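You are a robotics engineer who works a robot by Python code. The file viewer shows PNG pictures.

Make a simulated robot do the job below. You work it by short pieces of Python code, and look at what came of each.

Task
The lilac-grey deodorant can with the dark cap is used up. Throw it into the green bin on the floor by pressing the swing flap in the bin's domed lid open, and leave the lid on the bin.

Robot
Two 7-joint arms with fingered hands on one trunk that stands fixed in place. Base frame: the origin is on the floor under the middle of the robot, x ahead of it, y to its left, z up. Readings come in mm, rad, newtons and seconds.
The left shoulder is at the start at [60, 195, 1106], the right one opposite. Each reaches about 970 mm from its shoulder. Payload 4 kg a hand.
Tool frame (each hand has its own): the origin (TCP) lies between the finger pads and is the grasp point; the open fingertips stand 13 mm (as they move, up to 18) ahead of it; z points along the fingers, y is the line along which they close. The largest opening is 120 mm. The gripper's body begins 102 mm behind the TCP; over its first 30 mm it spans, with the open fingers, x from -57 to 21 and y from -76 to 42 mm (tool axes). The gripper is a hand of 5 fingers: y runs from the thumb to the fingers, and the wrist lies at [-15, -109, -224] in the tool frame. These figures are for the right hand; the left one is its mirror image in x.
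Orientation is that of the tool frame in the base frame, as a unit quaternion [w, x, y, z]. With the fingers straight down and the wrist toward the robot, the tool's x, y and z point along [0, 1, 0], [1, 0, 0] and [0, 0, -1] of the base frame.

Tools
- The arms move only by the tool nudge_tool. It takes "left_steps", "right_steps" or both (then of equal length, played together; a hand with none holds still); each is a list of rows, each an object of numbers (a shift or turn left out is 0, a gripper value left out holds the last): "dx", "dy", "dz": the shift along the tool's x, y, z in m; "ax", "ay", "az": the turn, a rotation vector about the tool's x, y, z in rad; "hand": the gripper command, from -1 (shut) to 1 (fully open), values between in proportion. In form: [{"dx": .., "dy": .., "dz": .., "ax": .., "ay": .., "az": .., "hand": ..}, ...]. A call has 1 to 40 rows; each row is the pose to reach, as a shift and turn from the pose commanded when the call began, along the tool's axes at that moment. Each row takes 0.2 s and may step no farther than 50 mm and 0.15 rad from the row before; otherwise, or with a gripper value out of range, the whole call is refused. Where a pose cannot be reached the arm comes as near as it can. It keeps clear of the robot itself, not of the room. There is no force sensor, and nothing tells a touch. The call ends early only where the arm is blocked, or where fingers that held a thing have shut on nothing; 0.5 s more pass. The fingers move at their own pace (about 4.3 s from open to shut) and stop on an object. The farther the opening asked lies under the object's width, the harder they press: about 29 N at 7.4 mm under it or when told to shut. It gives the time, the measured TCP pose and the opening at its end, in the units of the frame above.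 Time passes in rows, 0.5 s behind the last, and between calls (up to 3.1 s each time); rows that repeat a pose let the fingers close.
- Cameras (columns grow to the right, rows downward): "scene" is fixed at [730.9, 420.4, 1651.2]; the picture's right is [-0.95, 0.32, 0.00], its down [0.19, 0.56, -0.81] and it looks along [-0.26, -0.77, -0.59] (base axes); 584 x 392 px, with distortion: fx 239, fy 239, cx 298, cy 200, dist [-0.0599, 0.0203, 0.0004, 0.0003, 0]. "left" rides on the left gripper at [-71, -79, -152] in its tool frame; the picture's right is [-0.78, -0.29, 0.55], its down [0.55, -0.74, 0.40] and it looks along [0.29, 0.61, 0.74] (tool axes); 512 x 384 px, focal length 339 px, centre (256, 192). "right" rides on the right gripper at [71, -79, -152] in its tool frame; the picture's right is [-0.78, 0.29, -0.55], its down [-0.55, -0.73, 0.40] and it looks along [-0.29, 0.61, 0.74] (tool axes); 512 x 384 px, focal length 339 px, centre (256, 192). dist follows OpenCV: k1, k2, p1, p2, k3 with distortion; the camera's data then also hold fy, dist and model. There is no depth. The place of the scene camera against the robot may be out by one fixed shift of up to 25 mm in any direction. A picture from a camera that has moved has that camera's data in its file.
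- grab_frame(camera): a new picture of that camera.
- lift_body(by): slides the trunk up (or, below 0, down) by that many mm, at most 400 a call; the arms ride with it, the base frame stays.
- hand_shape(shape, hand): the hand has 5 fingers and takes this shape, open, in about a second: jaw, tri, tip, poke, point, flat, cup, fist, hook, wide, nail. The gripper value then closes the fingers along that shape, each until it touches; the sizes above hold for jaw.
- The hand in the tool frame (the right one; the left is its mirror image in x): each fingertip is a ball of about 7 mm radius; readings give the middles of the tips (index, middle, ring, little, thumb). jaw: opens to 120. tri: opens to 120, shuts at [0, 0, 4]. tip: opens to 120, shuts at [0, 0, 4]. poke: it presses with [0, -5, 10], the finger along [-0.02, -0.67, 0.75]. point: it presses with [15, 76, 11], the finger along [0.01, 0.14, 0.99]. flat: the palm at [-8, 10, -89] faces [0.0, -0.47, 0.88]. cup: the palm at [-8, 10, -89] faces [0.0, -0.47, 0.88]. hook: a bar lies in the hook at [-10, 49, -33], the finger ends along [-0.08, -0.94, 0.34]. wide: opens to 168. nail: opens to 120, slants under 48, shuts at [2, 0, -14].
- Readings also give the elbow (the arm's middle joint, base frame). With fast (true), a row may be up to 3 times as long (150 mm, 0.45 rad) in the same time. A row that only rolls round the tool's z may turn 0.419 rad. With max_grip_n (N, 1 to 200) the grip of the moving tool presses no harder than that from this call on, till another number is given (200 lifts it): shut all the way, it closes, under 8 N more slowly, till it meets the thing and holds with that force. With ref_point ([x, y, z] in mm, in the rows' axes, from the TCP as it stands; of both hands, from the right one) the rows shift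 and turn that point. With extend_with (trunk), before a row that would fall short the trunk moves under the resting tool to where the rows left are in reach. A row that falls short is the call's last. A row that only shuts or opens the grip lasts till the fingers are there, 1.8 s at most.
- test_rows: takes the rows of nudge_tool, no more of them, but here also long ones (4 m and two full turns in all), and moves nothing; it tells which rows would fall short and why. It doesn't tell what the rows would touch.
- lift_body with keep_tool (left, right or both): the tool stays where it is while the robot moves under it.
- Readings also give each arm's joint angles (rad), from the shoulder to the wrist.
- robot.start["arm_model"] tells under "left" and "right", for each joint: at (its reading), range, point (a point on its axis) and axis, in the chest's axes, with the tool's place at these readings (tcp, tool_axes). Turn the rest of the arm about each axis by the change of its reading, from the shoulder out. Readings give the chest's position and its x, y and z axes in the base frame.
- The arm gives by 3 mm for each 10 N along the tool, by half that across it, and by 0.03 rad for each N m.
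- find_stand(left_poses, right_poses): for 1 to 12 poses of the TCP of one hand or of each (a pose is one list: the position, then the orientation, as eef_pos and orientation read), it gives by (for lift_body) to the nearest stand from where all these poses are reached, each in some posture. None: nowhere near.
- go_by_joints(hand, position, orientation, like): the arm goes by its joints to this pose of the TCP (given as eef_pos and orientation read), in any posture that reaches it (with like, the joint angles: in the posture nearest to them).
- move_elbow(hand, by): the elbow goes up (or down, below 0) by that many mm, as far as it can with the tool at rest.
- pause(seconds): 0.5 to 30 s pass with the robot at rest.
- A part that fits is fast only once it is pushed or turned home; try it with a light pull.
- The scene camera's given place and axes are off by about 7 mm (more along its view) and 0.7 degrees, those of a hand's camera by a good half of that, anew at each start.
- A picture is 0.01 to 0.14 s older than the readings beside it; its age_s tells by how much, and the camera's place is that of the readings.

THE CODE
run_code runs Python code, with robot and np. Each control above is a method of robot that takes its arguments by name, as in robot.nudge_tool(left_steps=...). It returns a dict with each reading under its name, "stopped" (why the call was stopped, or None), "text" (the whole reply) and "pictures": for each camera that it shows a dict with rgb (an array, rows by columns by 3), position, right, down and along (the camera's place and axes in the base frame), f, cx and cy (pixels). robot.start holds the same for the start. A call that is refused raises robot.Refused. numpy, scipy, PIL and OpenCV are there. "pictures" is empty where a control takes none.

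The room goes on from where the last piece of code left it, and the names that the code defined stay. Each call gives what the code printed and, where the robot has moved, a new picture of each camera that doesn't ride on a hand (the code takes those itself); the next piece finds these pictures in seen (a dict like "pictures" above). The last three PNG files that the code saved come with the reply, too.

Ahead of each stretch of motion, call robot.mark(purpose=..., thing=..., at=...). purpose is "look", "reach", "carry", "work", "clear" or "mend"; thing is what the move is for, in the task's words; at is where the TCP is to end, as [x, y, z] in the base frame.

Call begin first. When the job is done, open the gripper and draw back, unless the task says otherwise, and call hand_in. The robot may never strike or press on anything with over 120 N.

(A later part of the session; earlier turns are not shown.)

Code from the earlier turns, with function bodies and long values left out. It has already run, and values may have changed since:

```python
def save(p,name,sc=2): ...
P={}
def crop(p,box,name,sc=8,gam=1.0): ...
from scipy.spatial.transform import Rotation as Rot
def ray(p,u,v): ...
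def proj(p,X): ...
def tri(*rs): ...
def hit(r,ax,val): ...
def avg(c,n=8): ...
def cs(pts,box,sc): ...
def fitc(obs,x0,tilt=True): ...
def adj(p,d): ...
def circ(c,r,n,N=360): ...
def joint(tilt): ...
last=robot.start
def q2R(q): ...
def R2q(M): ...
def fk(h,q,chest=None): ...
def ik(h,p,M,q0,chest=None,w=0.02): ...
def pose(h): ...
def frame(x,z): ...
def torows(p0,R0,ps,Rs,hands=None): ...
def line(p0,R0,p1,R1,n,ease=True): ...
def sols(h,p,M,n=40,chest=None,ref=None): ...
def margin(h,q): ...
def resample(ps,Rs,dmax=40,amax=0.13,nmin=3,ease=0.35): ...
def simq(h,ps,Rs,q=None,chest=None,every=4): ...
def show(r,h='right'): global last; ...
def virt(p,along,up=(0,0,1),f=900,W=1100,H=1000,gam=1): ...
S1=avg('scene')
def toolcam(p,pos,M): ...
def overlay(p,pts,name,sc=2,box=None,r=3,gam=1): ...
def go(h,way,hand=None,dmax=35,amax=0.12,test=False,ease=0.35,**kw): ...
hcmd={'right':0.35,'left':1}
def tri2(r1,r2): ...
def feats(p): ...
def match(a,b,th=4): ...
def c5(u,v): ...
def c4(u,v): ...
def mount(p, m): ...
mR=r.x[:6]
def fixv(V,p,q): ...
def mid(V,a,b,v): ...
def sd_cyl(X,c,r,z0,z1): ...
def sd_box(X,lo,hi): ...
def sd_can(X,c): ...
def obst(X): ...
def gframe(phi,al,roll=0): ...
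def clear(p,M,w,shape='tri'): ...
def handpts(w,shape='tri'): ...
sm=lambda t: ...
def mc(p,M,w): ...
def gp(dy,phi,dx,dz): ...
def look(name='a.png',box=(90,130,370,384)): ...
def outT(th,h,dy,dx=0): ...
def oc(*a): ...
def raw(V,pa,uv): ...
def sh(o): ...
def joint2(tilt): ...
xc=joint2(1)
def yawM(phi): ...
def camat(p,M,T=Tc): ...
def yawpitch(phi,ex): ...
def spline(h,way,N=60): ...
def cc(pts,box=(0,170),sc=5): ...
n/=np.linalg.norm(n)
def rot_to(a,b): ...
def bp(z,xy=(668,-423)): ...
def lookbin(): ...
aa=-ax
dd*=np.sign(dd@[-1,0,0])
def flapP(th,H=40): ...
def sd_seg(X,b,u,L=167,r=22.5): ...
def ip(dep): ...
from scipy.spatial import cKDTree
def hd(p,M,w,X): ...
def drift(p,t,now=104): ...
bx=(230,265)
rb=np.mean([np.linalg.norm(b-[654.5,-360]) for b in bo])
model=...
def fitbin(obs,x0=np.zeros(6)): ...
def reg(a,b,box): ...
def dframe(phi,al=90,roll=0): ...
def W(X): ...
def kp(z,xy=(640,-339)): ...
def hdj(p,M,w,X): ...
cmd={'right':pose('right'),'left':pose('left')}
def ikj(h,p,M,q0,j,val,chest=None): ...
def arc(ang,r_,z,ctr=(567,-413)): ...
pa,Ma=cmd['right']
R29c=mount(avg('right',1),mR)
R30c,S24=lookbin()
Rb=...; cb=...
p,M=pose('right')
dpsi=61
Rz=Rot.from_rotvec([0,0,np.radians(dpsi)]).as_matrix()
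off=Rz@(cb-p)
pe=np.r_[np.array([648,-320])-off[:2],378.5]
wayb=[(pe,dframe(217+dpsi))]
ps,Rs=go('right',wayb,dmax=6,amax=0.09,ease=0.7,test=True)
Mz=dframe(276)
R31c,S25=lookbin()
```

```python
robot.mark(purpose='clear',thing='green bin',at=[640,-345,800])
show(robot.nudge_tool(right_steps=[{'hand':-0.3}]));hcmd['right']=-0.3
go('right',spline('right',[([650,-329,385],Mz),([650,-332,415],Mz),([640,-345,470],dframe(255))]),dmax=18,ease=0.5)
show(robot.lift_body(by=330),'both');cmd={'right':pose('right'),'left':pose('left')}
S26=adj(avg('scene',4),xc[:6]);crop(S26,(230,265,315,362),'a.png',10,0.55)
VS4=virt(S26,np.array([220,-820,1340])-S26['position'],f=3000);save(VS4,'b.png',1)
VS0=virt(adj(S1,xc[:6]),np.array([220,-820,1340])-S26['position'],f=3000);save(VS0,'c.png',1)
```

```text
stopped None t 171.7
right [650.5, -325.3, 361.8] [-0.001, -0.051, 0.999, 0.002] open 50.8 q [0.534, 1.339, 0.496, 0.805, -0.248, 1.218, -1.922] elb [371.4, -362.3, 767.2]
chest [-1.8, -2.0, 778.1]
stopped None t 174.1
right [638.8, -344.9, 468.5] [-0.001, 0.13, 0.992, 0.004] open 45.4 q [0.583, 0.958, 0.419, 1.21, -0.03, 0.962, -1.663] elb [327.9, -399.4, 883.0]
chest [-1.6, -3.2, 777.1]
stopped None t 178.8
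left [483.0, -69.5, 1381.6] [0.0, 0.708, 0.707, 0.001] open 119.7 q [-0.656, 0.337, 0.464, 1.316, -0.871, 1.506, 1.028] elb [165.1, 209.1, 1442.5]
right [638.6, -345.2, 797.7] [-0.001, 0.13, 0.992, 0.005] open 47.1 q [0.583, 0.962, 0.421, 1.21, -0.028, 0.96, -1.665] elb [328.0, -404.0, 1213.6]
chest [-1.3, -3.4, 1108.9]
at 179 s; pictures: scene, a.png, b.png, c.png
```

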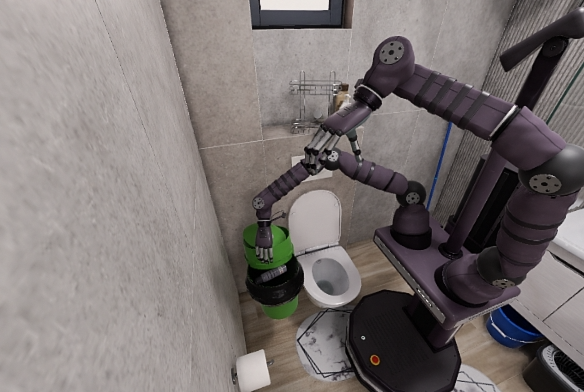

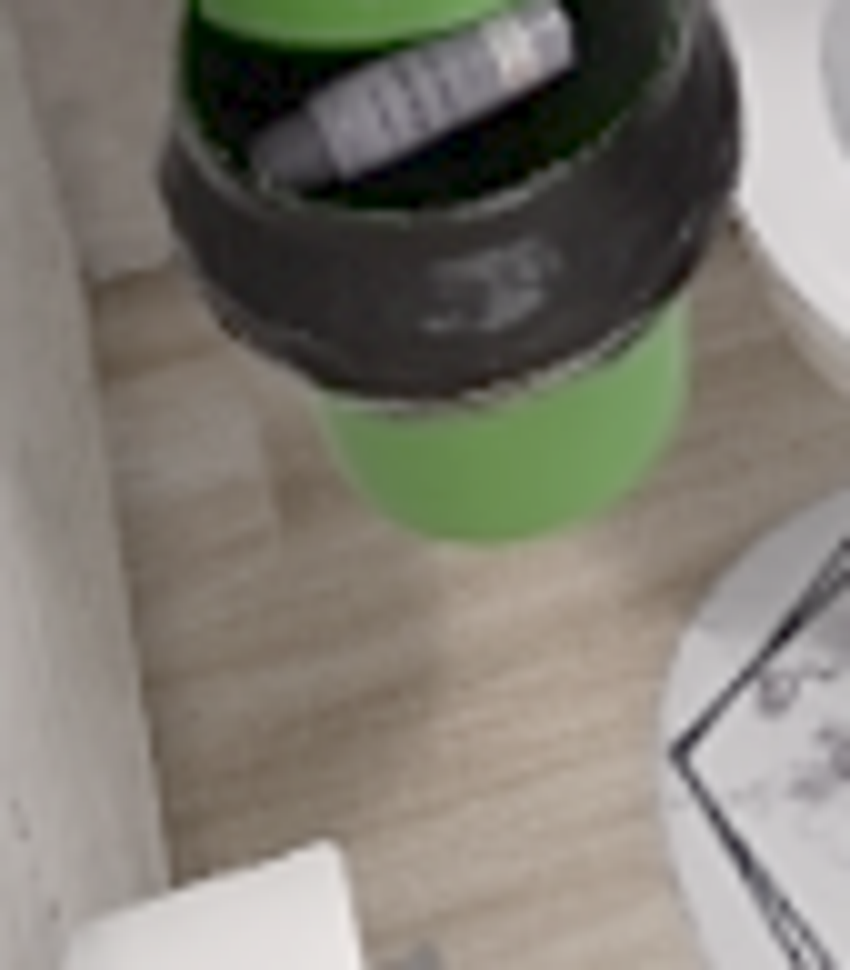

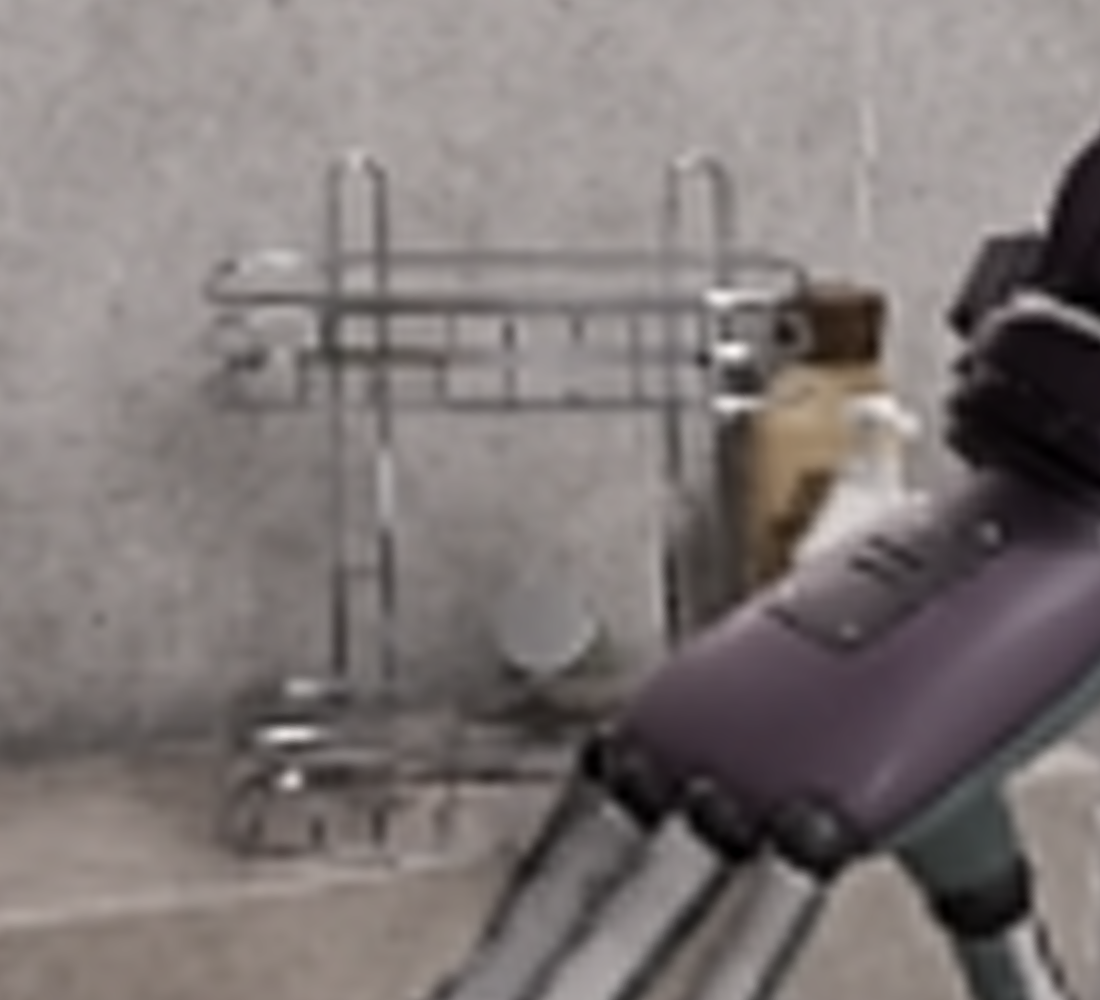

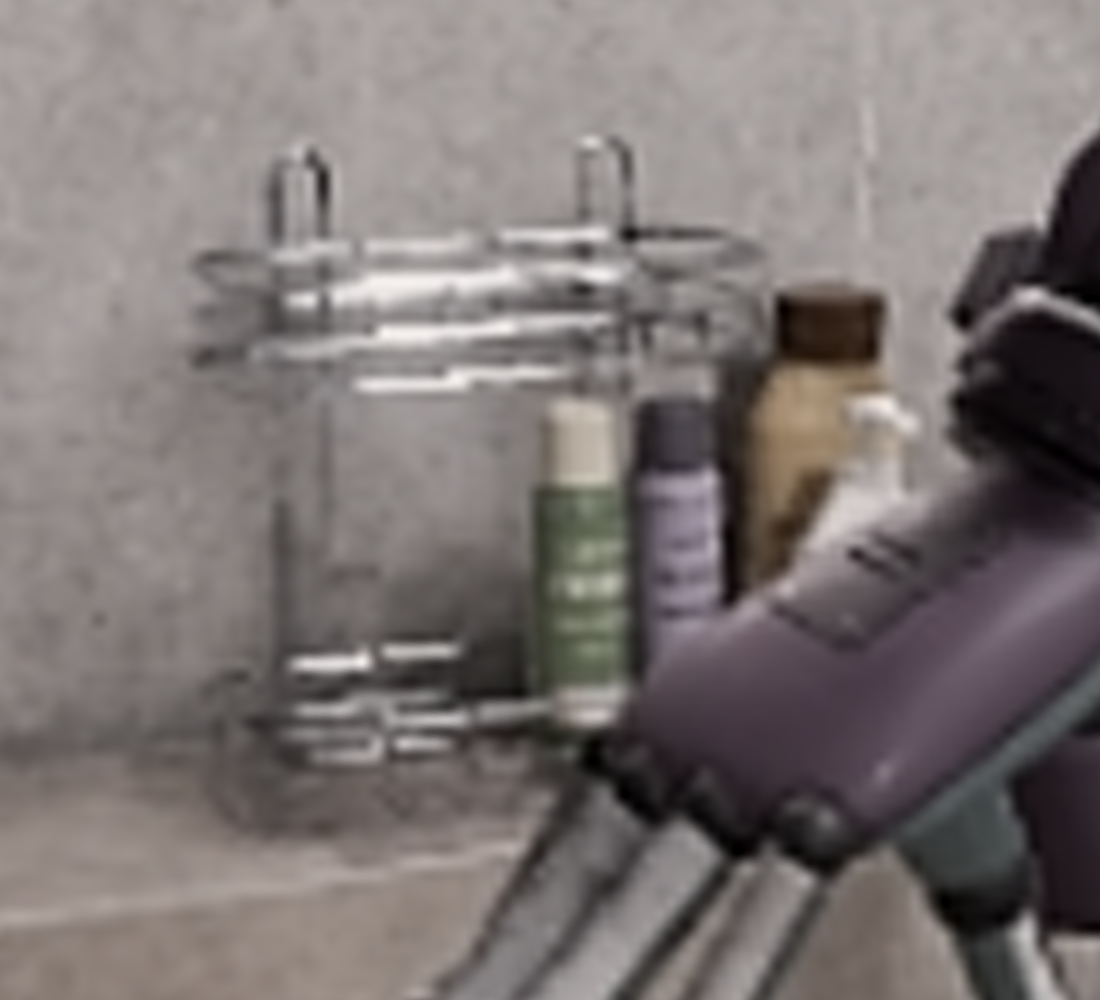

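```python
R32c=mount(avg('right',1),mR);print(last['right_fingertips'])
robot.mark(purpose='mend',thing='green bin',at=[640,-345,470])
show(robot.lift_body(by=-330),'both');cmd={'right':pose('right'),'left':pose('left')};print(last['right_fingertips'])
R33c,S27=lookbin();crop(S27,(230,250,315,347),'a.png',12,0.55);crop(R33c,(0,0,512,384),'right.png',2,0.5);crop(R32c,(0,0,512,384),'b.png',2,0.5)
```

```text
[[6.3, 27.6, 5.3], [-11.0, 28.5, 5.4], [-27.8, 28.7, -0.4], [-42.1, 31.0, -14.2], [0.4, -32.0, 2.5]]
stopped None t 187.5
left [483.4, -66.6, 1055.5] [0.0, 0.708, 0.707, 0.001] open 119.7 q [-0.653, 0.339, 0.471, 1.311, -0.874, 1.511, 1.028] elb [167.5, 208.8, 1113.1]
right [639.0, -345.0, 468.6] [-0.001, 0.13, 0.992, 0.004] open 47.1 q [0.585, 0.962, 0.421, 1.206, -0.03, 0.962, -1.665] elb [326.4, -401.2, 886.7]
chest [-0.9, -2.7, 778.6]
[[6.3, 27.6, 5.3], [-11.0, 28.5, 5.4], [-27.8, 28.7, -0.4], [-42.1, 31.0, -14.2], [1.1, -31.8, 3.2]]
at 188 s; pictures: scene, a.png, right.png, b.png
```

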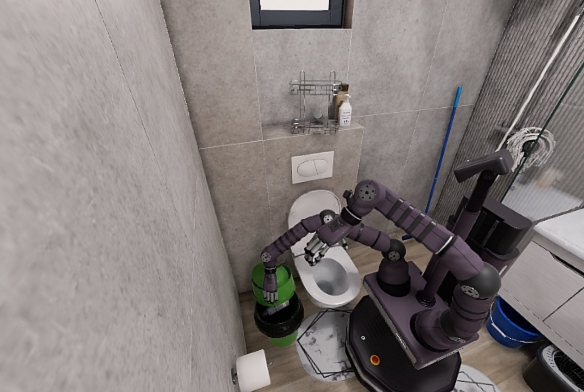

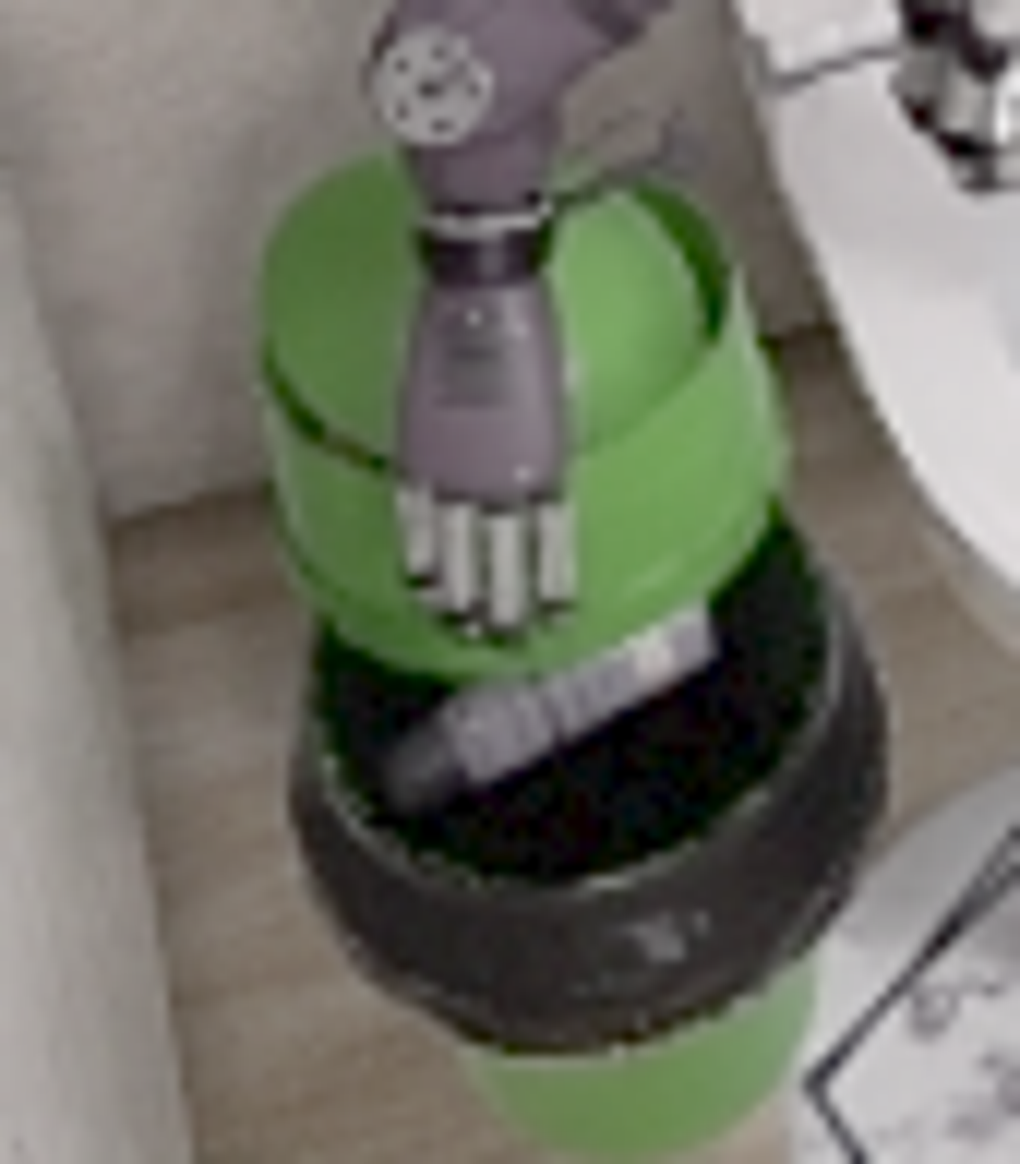

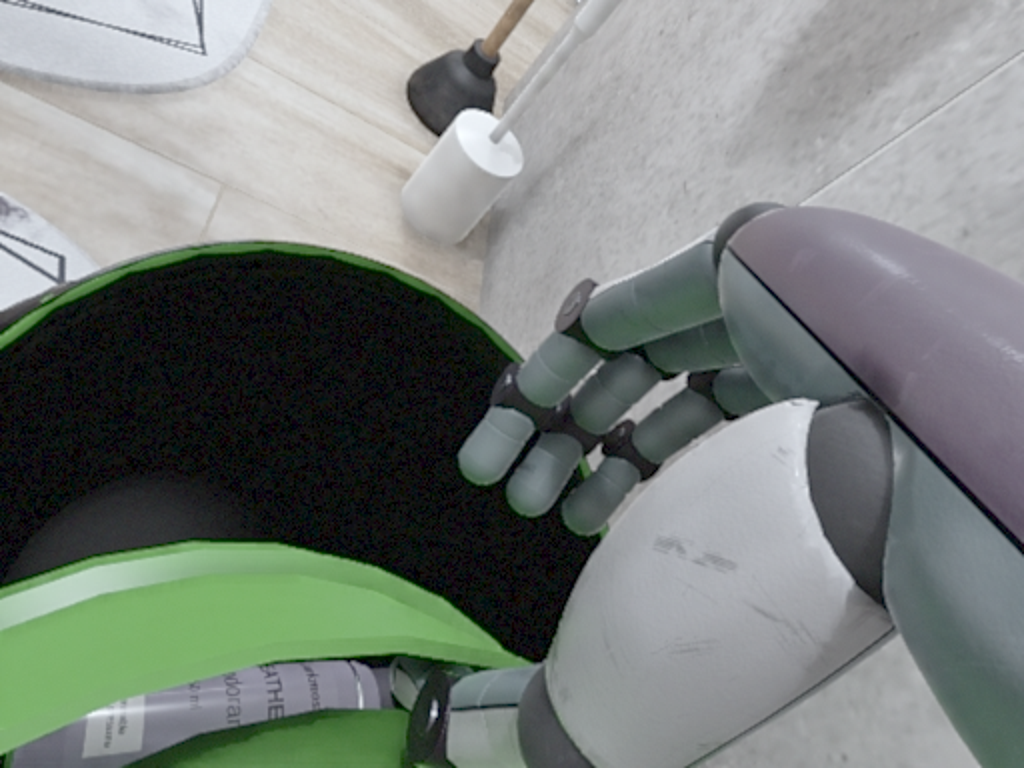

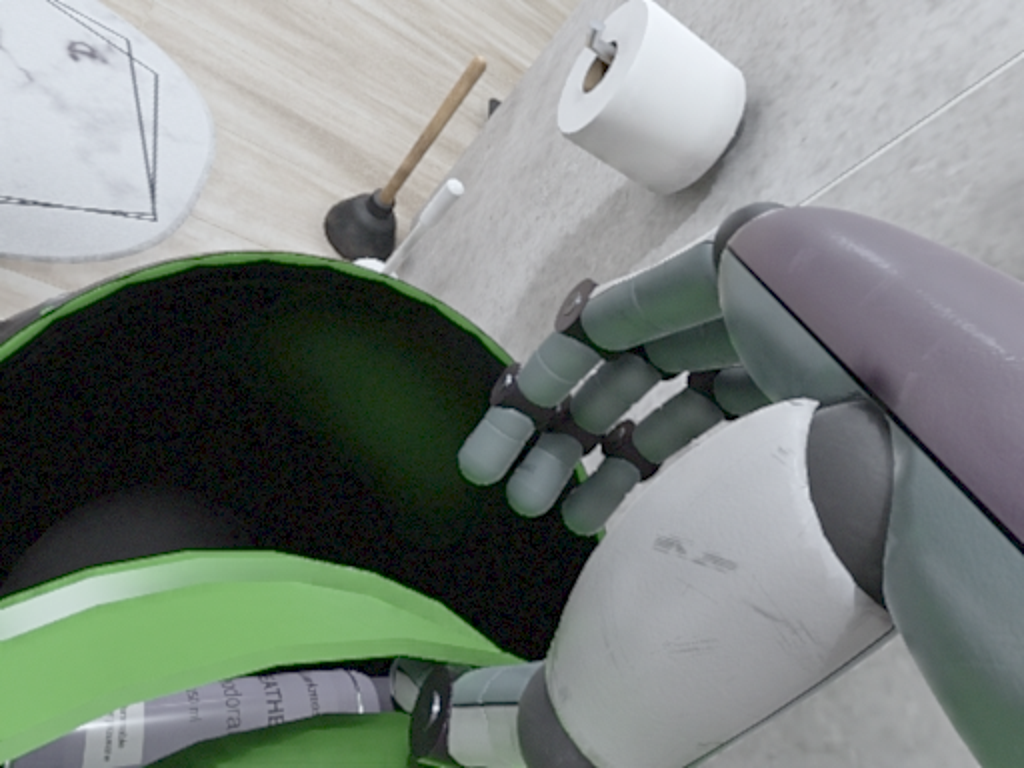

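```python
bx2=(230,250)
cb,Rb=fitbin([('bot',S27,cc([(490,1100),(560,1150),(640,1163),(720,1135),(785,1070),(815,990)],bx2,12),0.7),
('rim',S27,cc([(312,660),(320,760),(380,835),(470,880),(560,890),(660,865),(760,800),(825,690),(820,590)],bx2,12),0.5),
('rim',R33c,cc([(5,340),(60,300),(130,268),(200,250),(280,247),(360,260),(440,295),(510,350),(585,470)],(0,0),2),1),
('op',R33c,cc([(5,752),(110,703),(235,667),(385,655),(500,668)],(0,0),2),1)],np.array([-10,50,100,0.1,0,-0.2]))
yaw=np.degrees(np.arctan2(Rb[1,0],Rb[0,0]));p,M=pose('right');pb=Rb.T@(p-cb);print('yaw',yaw,'tcp in bin',pb)
Rz=Rot.from_rotvec([0,0,np.radians(-yaw)]).as_matrix();off=Rz@(cb-p);low=circ(cb,rb,Rb[:,2])[:,2].min()
tgt=np.array([647,-313.]);pt=np.r_[tgt-off[:2],p[2]-low-5];pu=np.r_[tgt+pb[:2],pb[2]-5];print(off,'touch',pt,'upright',pu)
```

```text
bottom centre [ 617.124 -320.062  100.109] axis [ 0.044 -0.069  0.997] rot deg [  3.705   2.9   -11.498] rms 1.4429936658938314 lowest [ 671.148 -404.281   91.889]
yaw -11.408349900287433 tcp in bin [  5.45    1.782 369.937]
[ -26.376   20.118 -368.491] touch [ 673.376 -333.118  371.711] upright [ 652.45  -311.218  364.937]
at 188 s; pictures: none, as the robot has not moved
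```

```python
Mz=dframe(266)
robot.mark(purpose='mend',thing='green bin',at=[653,-312,363])
go('right',spline('right',[([668,-335,420],dframe(264)),([673,-333,385],Mz),([671,-331,372],Mz),([653,-312,363],Mz)]),dmax=9,amax=0.06,ease=0.8);print(last['right_fingertips'])
R34c,S28=lookbin();crop(S28,(230,265,315,362),'a.png',12,0.55);crop(R34c,(0,0,512,384),'right.png',2,0.5)
```

```text
stopped None t 194.0
right [651.8, -312.8, 365.7] [-0.001, 0.036, 0.999, -0.003] open 45.4 q [0.532, 1.257, 0.435, 0.956, -0.154, 1.035, -1.799] elb [365.4, -372.6, 793.6]
chest [-1.0, -2.4, 778.5]
[[6.3, 27.6, 5.3], [-11.0, 28.5, 5.4], [-27.8, 28.7, -0.4], [-42.1, 31.0, -14.2], [0.3, -30.9, 4.2]]
at 194 s; pictures: scene, a.png, right.png
```

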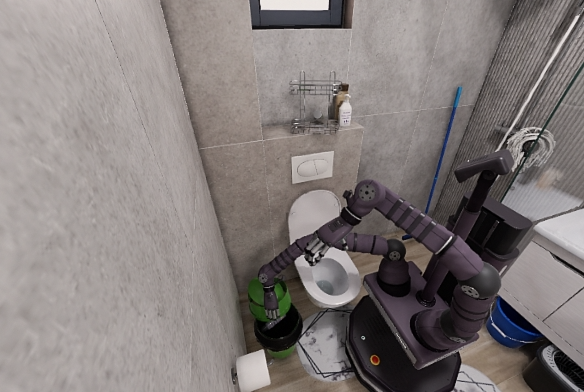

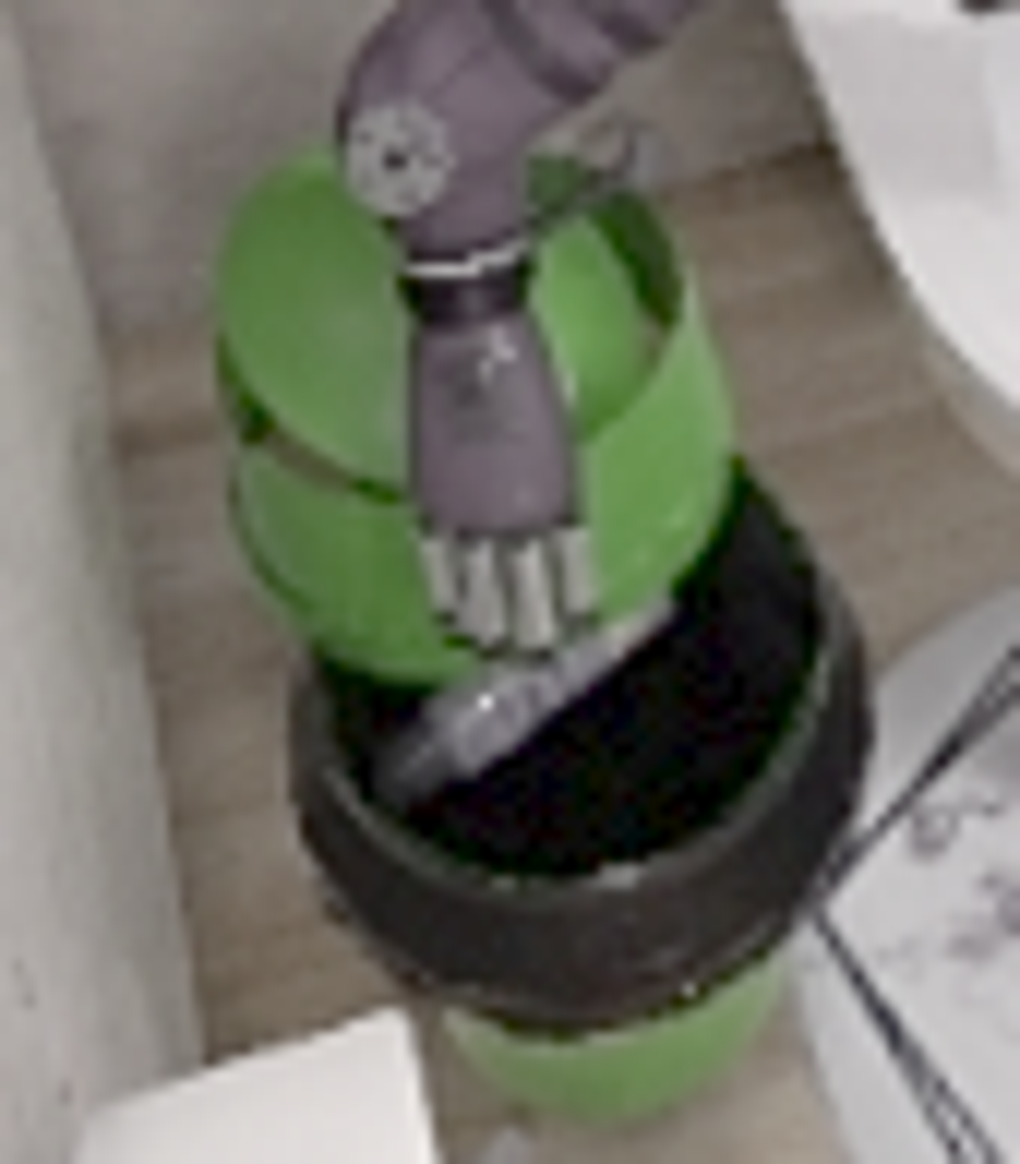

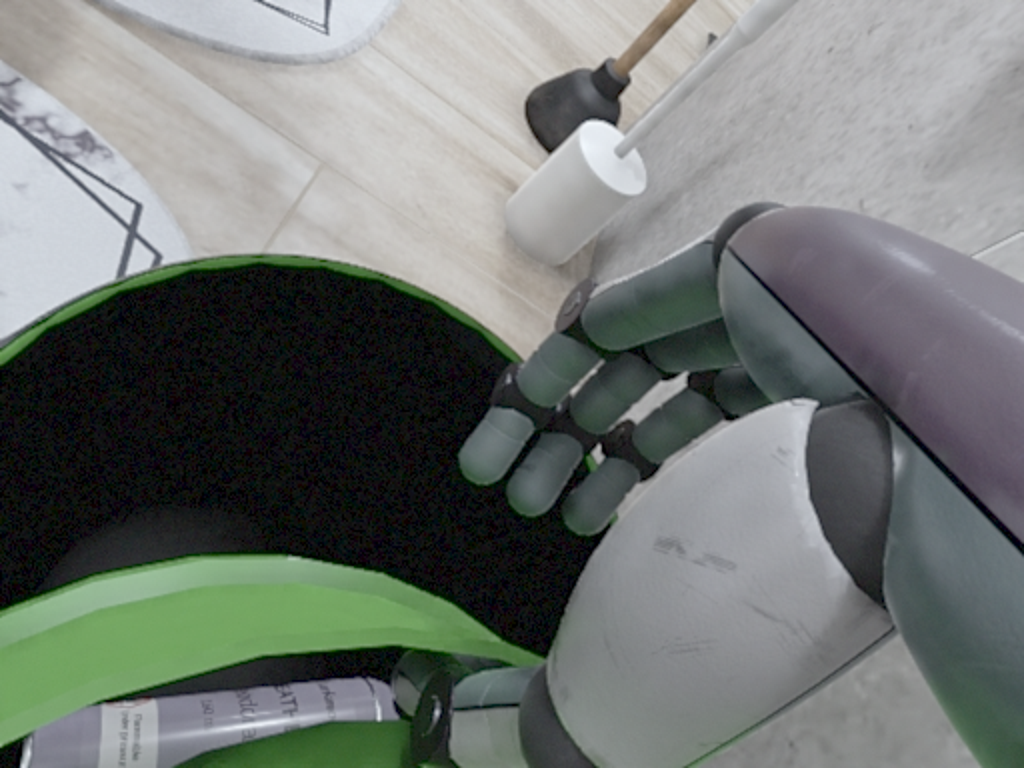

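```python
cb,Rb=fitbin([('bot',S28,cc([(470,1055),(530,1105),(610,1122),(690,1100),(750,1045),(780,985)],bx,12),0.7),
('rim',S28,cc([(315,690),(345,785),(420,855),(520,885),(620,878),(720,825),(795,740),(825,640),(805,545)],bx,12),0.5),
('rim',R34c,cc([(5,358),(60,318),(130,282),(200,264),(280,261),(360,272),(440,305),(510,356),(592,467)],(0,0),2),1),
('op',R34c,cc([(5,745),(115,698),(235,662),(375,648),(490,658)],(0,0),2),1)],np.array([-10,50,0,0.05,0,0]))
print('tcp in bin',Rb.T@(pose('right')[0]-cb))
lcu=cb[:2]+[29,-140];th=lcu+[-56,76];pe=np.r_[th+[3,47],361];print(pe)
robot.mark(purpose='clear',thing='green bin',at=[float(v) for v in pe])
go('right',[([648,-312,359],Mz),(pe,Mz)],hand=0.33,dmax=6);print(last['right_fingertips'])
R35c,S29=lookbin();crop(S29,(230,265,315,362),'a.png',12,0.55);crop(R35c,(0,0,512,384),'right.png',2,0.5)
```

```text
bottom centre [ 640.546 -301.886   -3.519] axis [ 0.016 -0.038  0.999] rot deg [ 2.184  0.914 -0.985] rms 1.0417699549801949 lowest [ 679.062 -394.505   -7.665]
tcp in bin [  5.427   3.308 369.497]
[ 616.546 -318.886  361.   ]
stopped None t 196.3
right [616.3, -320.2, 363.8] [-0.002, 0.034, 0.999, 0.003] open 81.2 q [0.593, 1.169, 0.419, 1.141, -0.12, 0.951, -1.836] elb [352.2, -394.5, 815.8]
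chest [-1.1, -2.6, 778.5]
[[6.1, 47.5, 5.3], [-10.9, 47.1, 4.9], [-28.1, 46.6, -0.1], [-40.9, 50.8, -14.9], [0.9, -49.9, 3.9]]
at 197 s; pictures: scene, a.png, right.png
```

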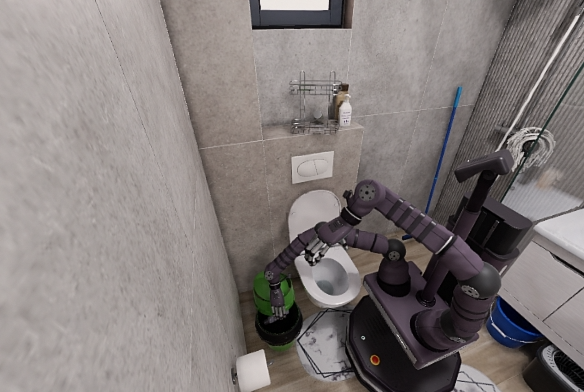

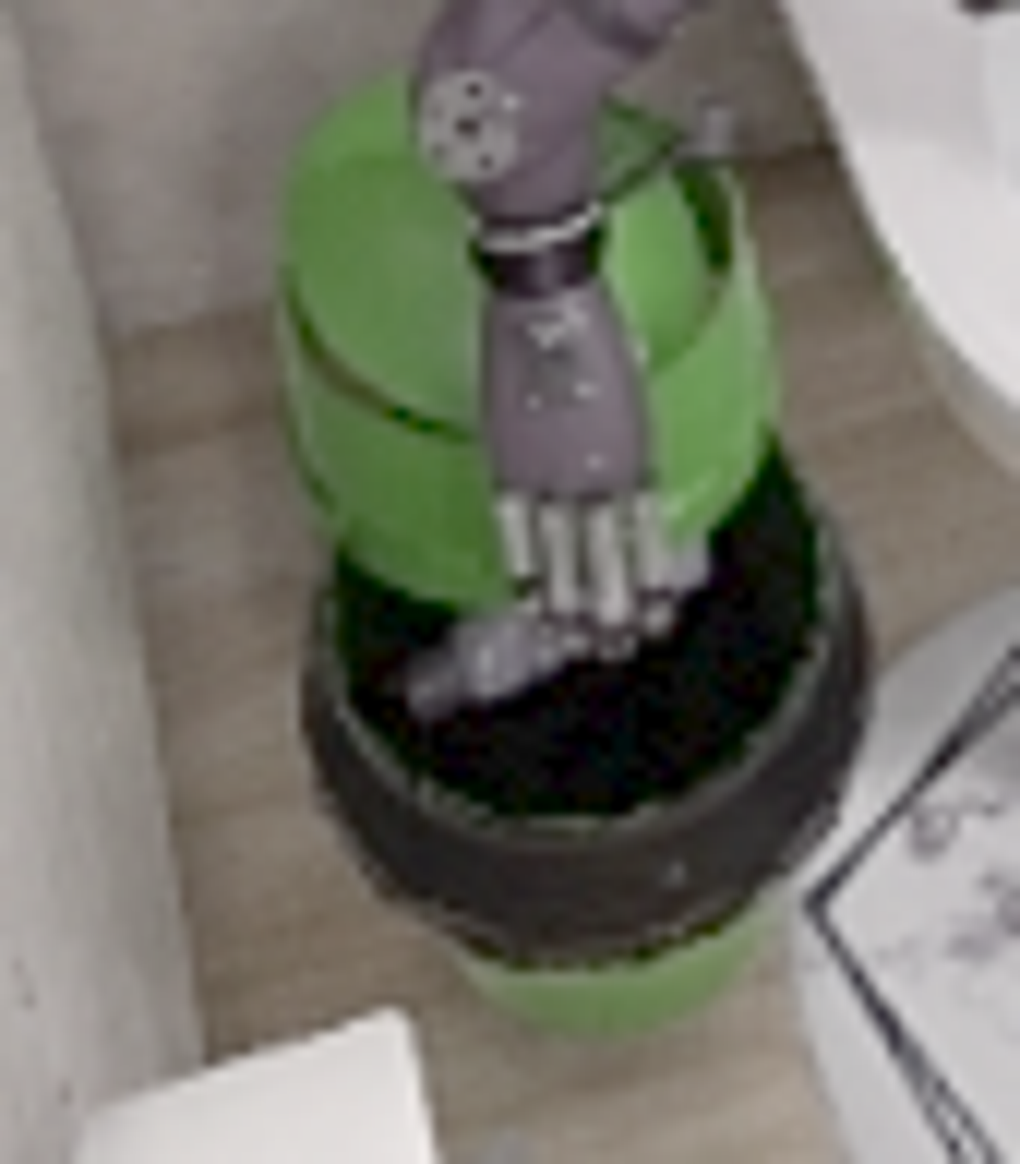

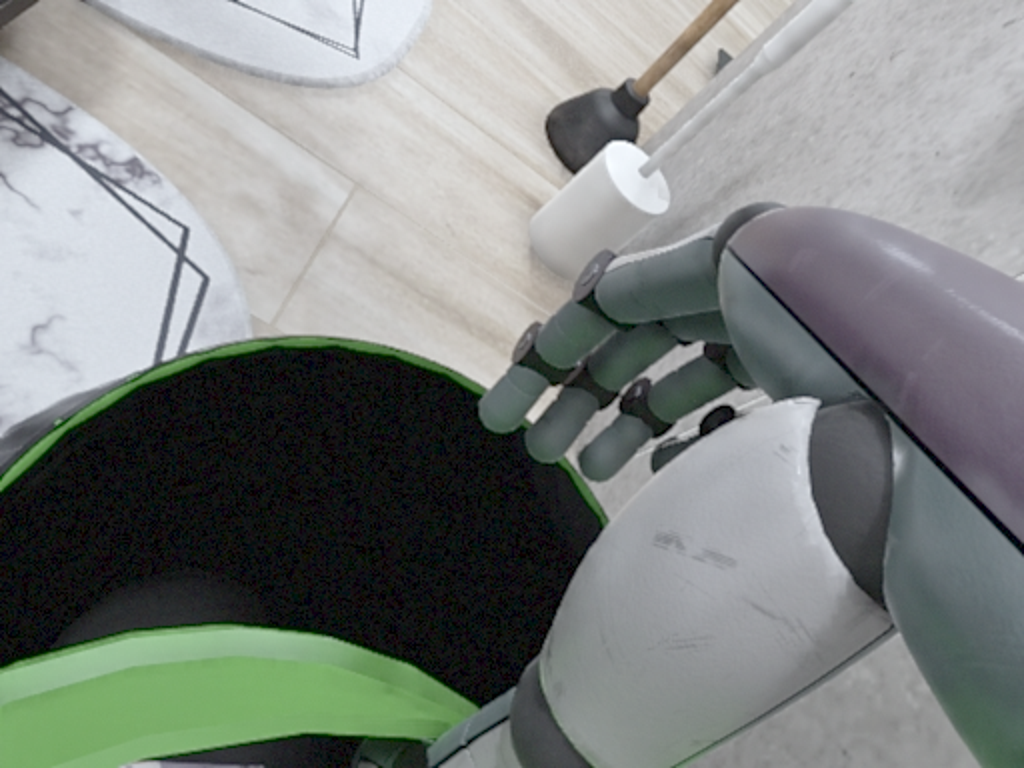

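```python
R36c,S30=lookbin()
cb,Rb=fitbin([('bot',S29,cc([(475,985),(535,1028),(610,1042),(690,1022),(750,975),(782,920)],bx,12),0.7),
('rim',S29,cc([(335,590),(335,690),(390,770),(480,818),(570,826),(670,805),(755,750),(815,660),(820,560)],bx,12),0.5),
('rim',R35c,cc([(5,480),(60,425),(130,385),(200,358),(280,343),(360,345),(440,370),(480,392),(580,485),(603,520)],(0,0),2),1),
('op',R35c,cc([(115,765),(235,744),(335,737),(420,740)],(0,0),2),1)],np.array([-20,15,0,0.0,0,-0.2]))
p,M=pose('right');th=p+M@np.array(last['right_fingertips'][4])
lc=cb+Rb@model['op'][0];aW,dW,nW=Rb@aa,Rb@dd,Rb@n
print('thumb d,a,n',(th-lc)@dW,(th-lc)@aW,(th-lc)@nW,dW,aW)
overlay(S30,np.vstack([W(flapP(18)[-120::3]),circ(lc,121,nW,50)]),'a.png',12,(230,265,315,362),2,0.55)
overlay(R36c,np.vstack([W(flapP(18)[-120::1]),circ(lc,121,nW,100),[th]]),'right.png',2,None,2,0.5)
```

```text
bottom centre [ 627.268 -341.537   -9.078] axis [0.009 0.004 1.   ] rot deg [ -0.301   0.488 -11.931] rms 0.9655166953440617 lowest [ 717.635 -297.811  -10.08 ]
thumb d,a,n 80.76497867742694 79.23754184670881 -17.3589578491546 [-0.806  0.584  0.096] [0.592 0.793 0.144]
at 201 s; pictures: a.png, right.png
```

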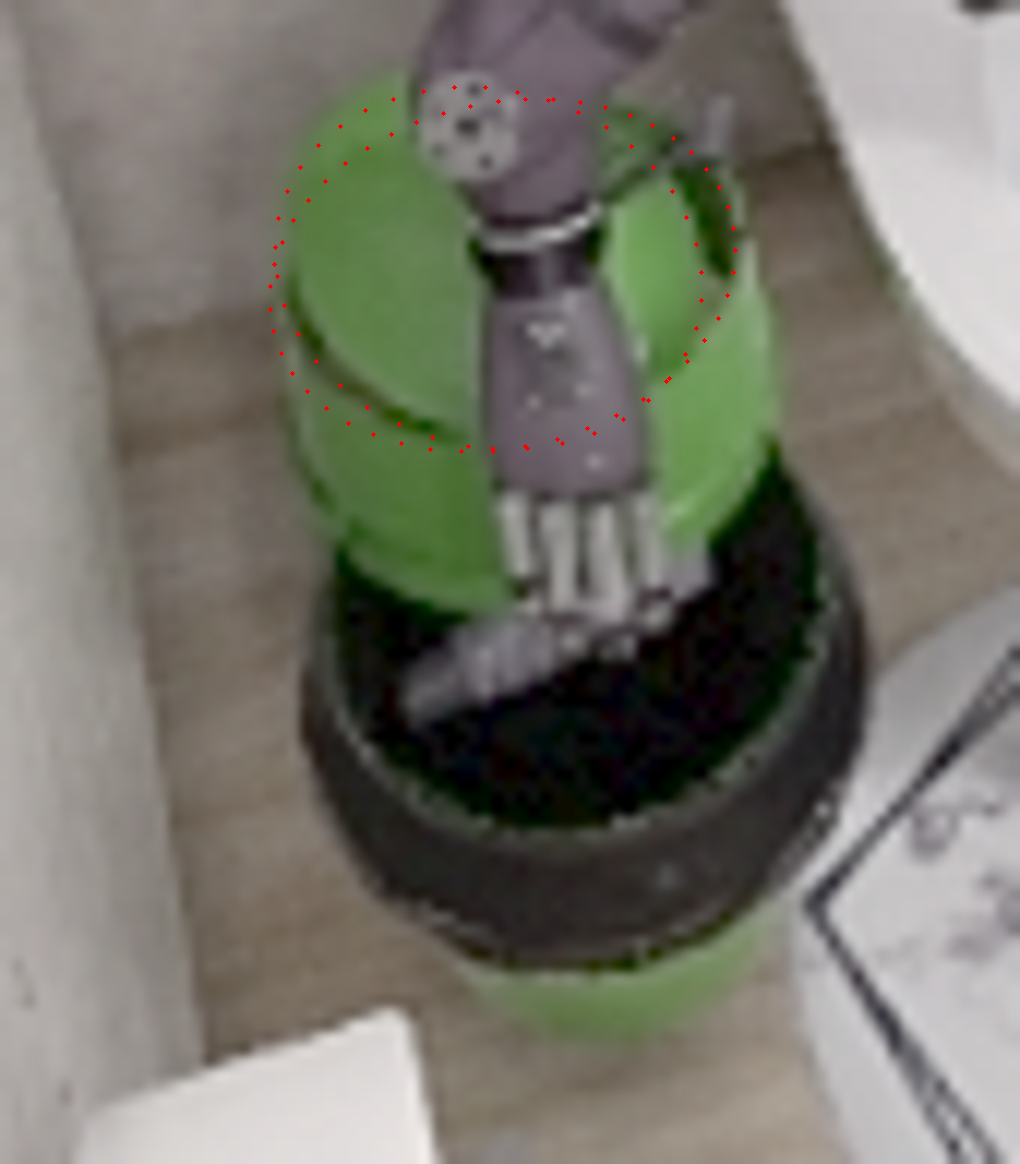

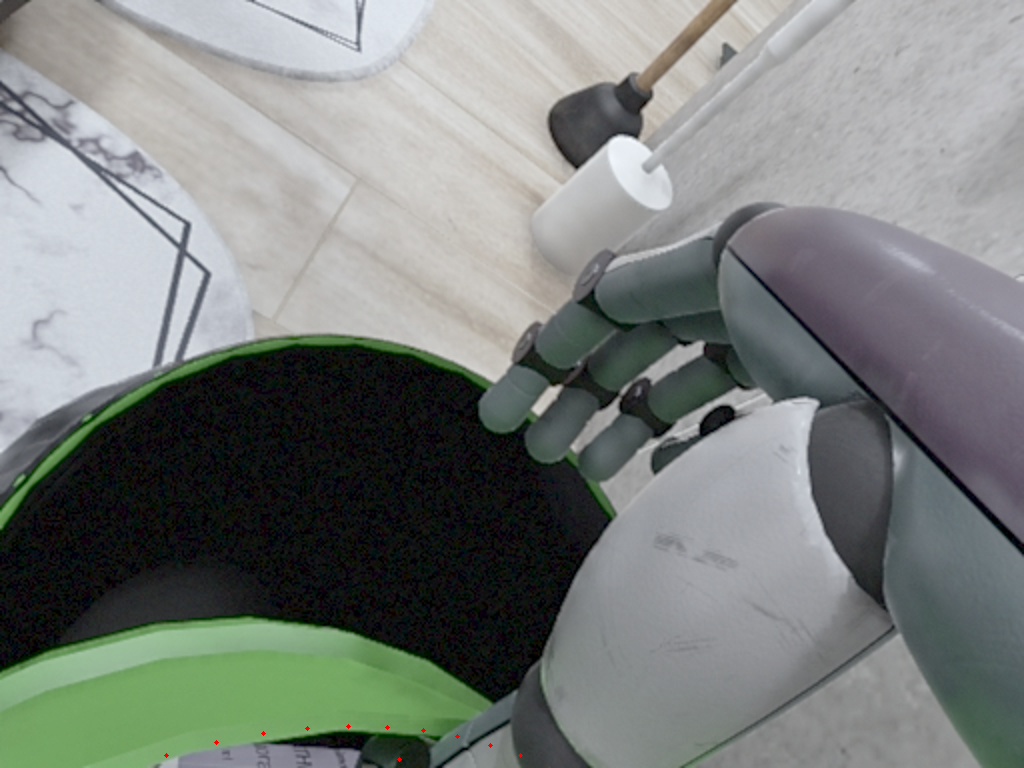

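```python
def thumbrows(ths,phis,ws):
    p0,R0=cmd['right'];Rs=[dframe(f) for f in phis];ps=[np.array(t)-M@np.array([0,-(w/2+9),4]) for t,M,w in zip(ths,Rs,ws)]
    r=robot.nudge_tool(right_steps=torows(p0,R0,ps,Rs,[w/60-1 for w in ws]));show(r);cmd['right']=(ps[-1],Rs[-1]);hcmd['right']=ws[-1]/60-1
    print('cmd',ps[-1],last['right_fingertips'])
    if r['stopped'] or np.linalg.norm(pose('right')[0]-ps[-1])>15: print(r['text'][-400:]);cmd['right']=pose('right')
p0,R0=cmd['right'];th0=p0+R0@np.array([0,-49,4]);n_=14;t=np.arange(1,n_+1)/n_
robot.mark(purpose='mend',thing='green bin',at=[float(v) for v in th0+[0,14,-11]])
thumbrows([th0+np.array([0,1,-15])*min(1,s*2) for s in t],266+8*t,80-66*t)
R37c=mount(avg('right',1),mR);crop(R37c,(0,0,512,384),'b.png',2,0.5)
p0,R0=cmd['right'];pe=p0+R0@np.array([0,-2,0])
show(robot.nudge_tool(right_steps=torows(p0,R0,[pe]*3,[R0]*3,[-1]*3),max_grip_n=15));hcmd['right']=-1;cmd['right']=(pe,R0);print(last['right_fingertips'])
R38c,S31=lookbin();crop(S31,(230,265,315,362),'a.png',12,0.55);crop(R38c,(0,0,512,384),'right.png',2,0.5)
```

```text
stopped None t 204.7
right [612.8, -351.3, 350.4] [0.003, -0.035, 0.999, -0.002] open 13.7 q [0.616, 1.241, 0.438, 1.007, -0.192, 1.098, -1.963] elb [351.3, -399.8, 792.1]
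chest [-1.2, -2.6, 778.6]
cmd [ 612.012 -350.805  346.   ] [[5.6, 9.9, 2.7], [-10.5, 12.2, 3.4], [-28.3, 11.7, -0.4], [-41.4, 13.2, -14.9], [0.5, -7.1, 1.1]]
stopped None t 206.1
right [612.9, -353.1, 350.9] [0.003, -0.036, 0.999, -0.002] open 7.0 q [0.618, 1.243, 0.44, 1.0, -0.192, 1.107, -1.967] elb [352.8, -400.5, 787.9]
chest [-1.3, -2.5, 778.6]
[[4.7, 8.9, 4.1], [-10.8, 9.2, 4.3], [-26.7, 9.1, 0.2], [-42.1, 8.2, -15.2], [1.0, -7.1, 2.1]]
at 206 s; pictures: scene, b.png, a.png, right.png
```

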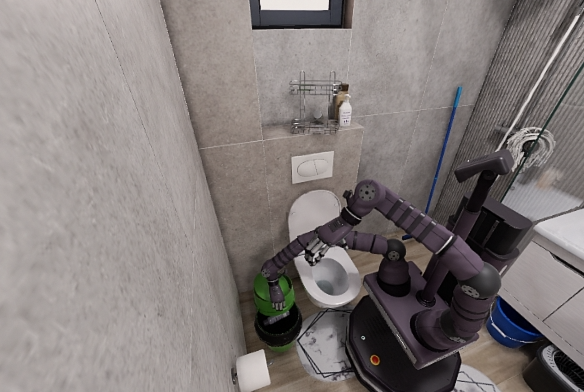

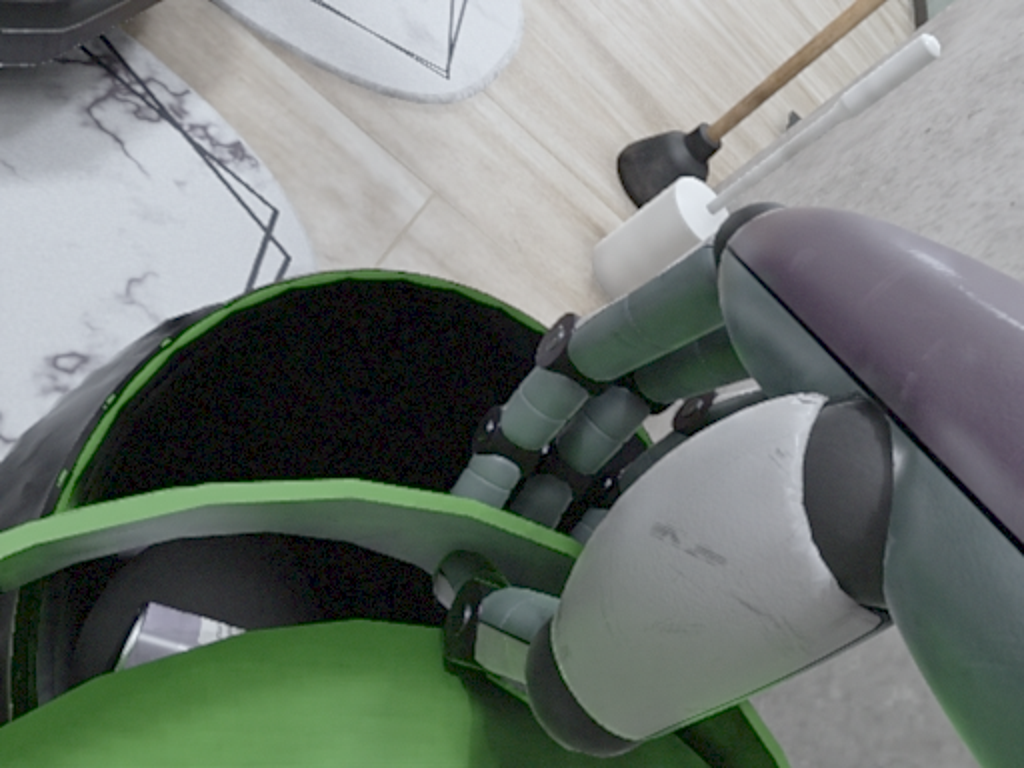

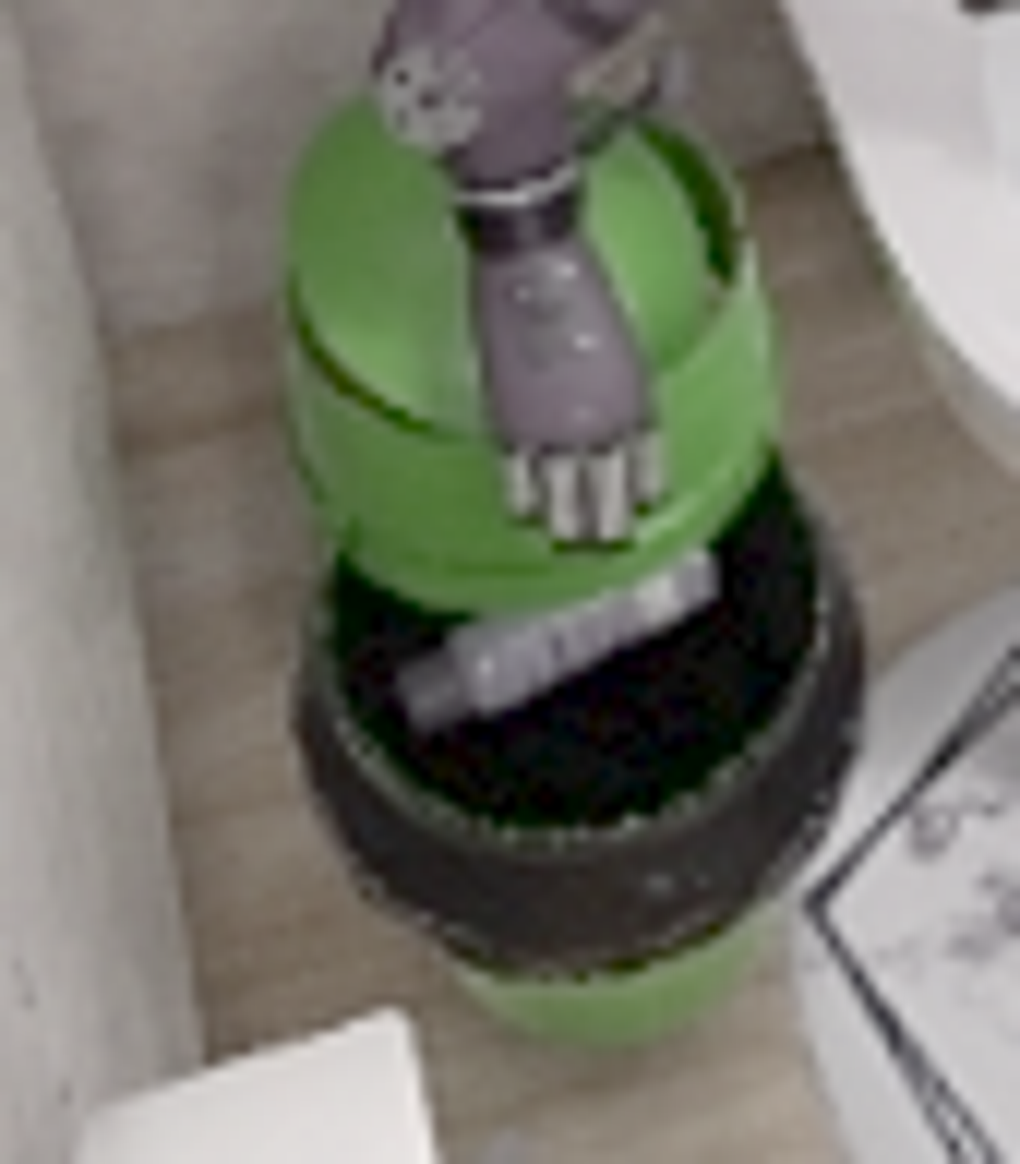

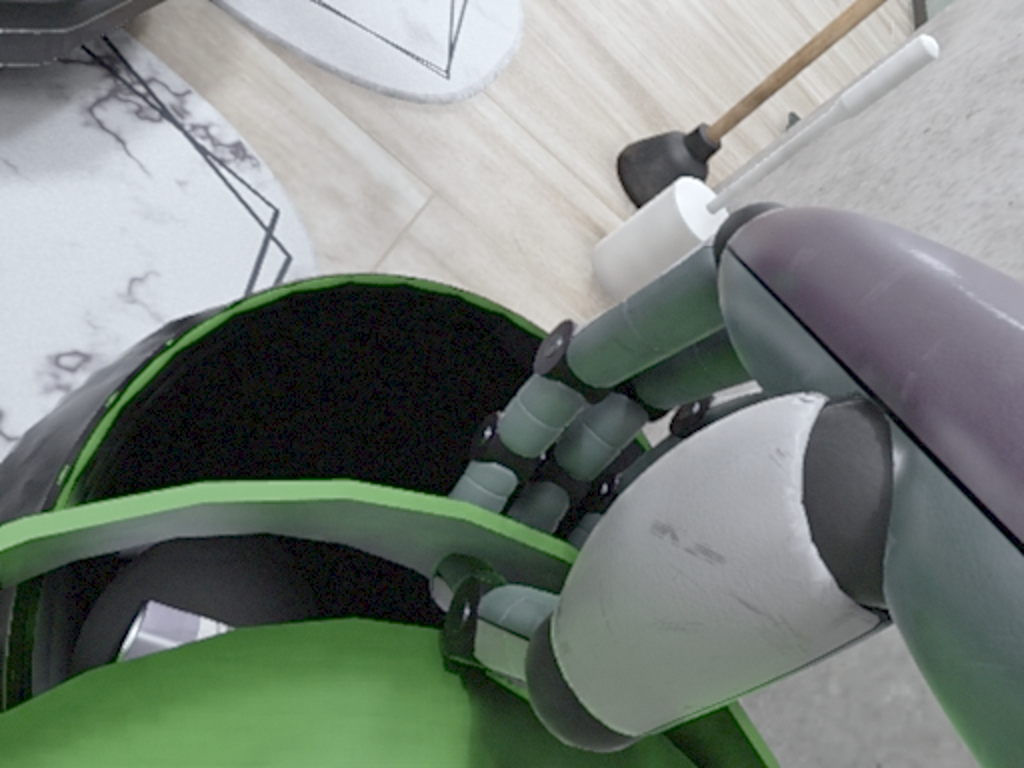

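```python
cb,Rb=fitbin([('bot',S31,cc([(470,995),(530,1035),(605,1050),(685,1030),(745,985),(778,930)],bx,12),0.7),
('rim',S31,cc([(328,600),(330,700),(385,780),(475,826),(565,835),(665,812),(750,757),(812,665),(815,560)],bx,12),0.5),
('rim',R38c,cc([(65,495),(115,408),(190,340),(270,298),(350,280),(430,287),(500,310),(545,336),(25,620),(22,700)],(0,0),2),1),
('op',R38c,cc([(10,550),(60,532),(200,501),(350,502),(480,523),(565,563)],(0,0),2),1)],np.array([-20,15,0,0.0,0,-0.2]))
fe=np.array(cc([(5,712),(110,662),(240,626),(350,618),(440,628)],(0,0),2))
print([(th,round(float(cKDTree(proj(R38c,W(flapP(th)[-120:]))).query(fe)[0].mean()),1)) for th in range(6,30,2)])
crop(R38c,(170,230,370,384),'a.png',6,0.6);crop(R34c,(150,290,330,384),'b.png',6,0.5)
overlay(R38c,np.vstack([W(flapP(16)[-120:])]),'right.png',2,None,2,0.5)
```

```text
bottom centre [ 631.332 -339.339   -9.642] axis [0.018 0.009 1.   ] rot deg [ -0.676   0.946 -15.443] rms 1.1920580667298422 lowest [ 720.103 -292.491  -11.673]
[(6, 32.6), (8, 29.1), (10, 25.5), (12, 21.9), (14, 18.1), (16, 14.4), (18, 10.5), (20, 7.0), (22, 4.7), (24, 5.4), (26, 9.1), (28, 13.4)]
at 206 s; pictures: a.png, b.png, right.png
```

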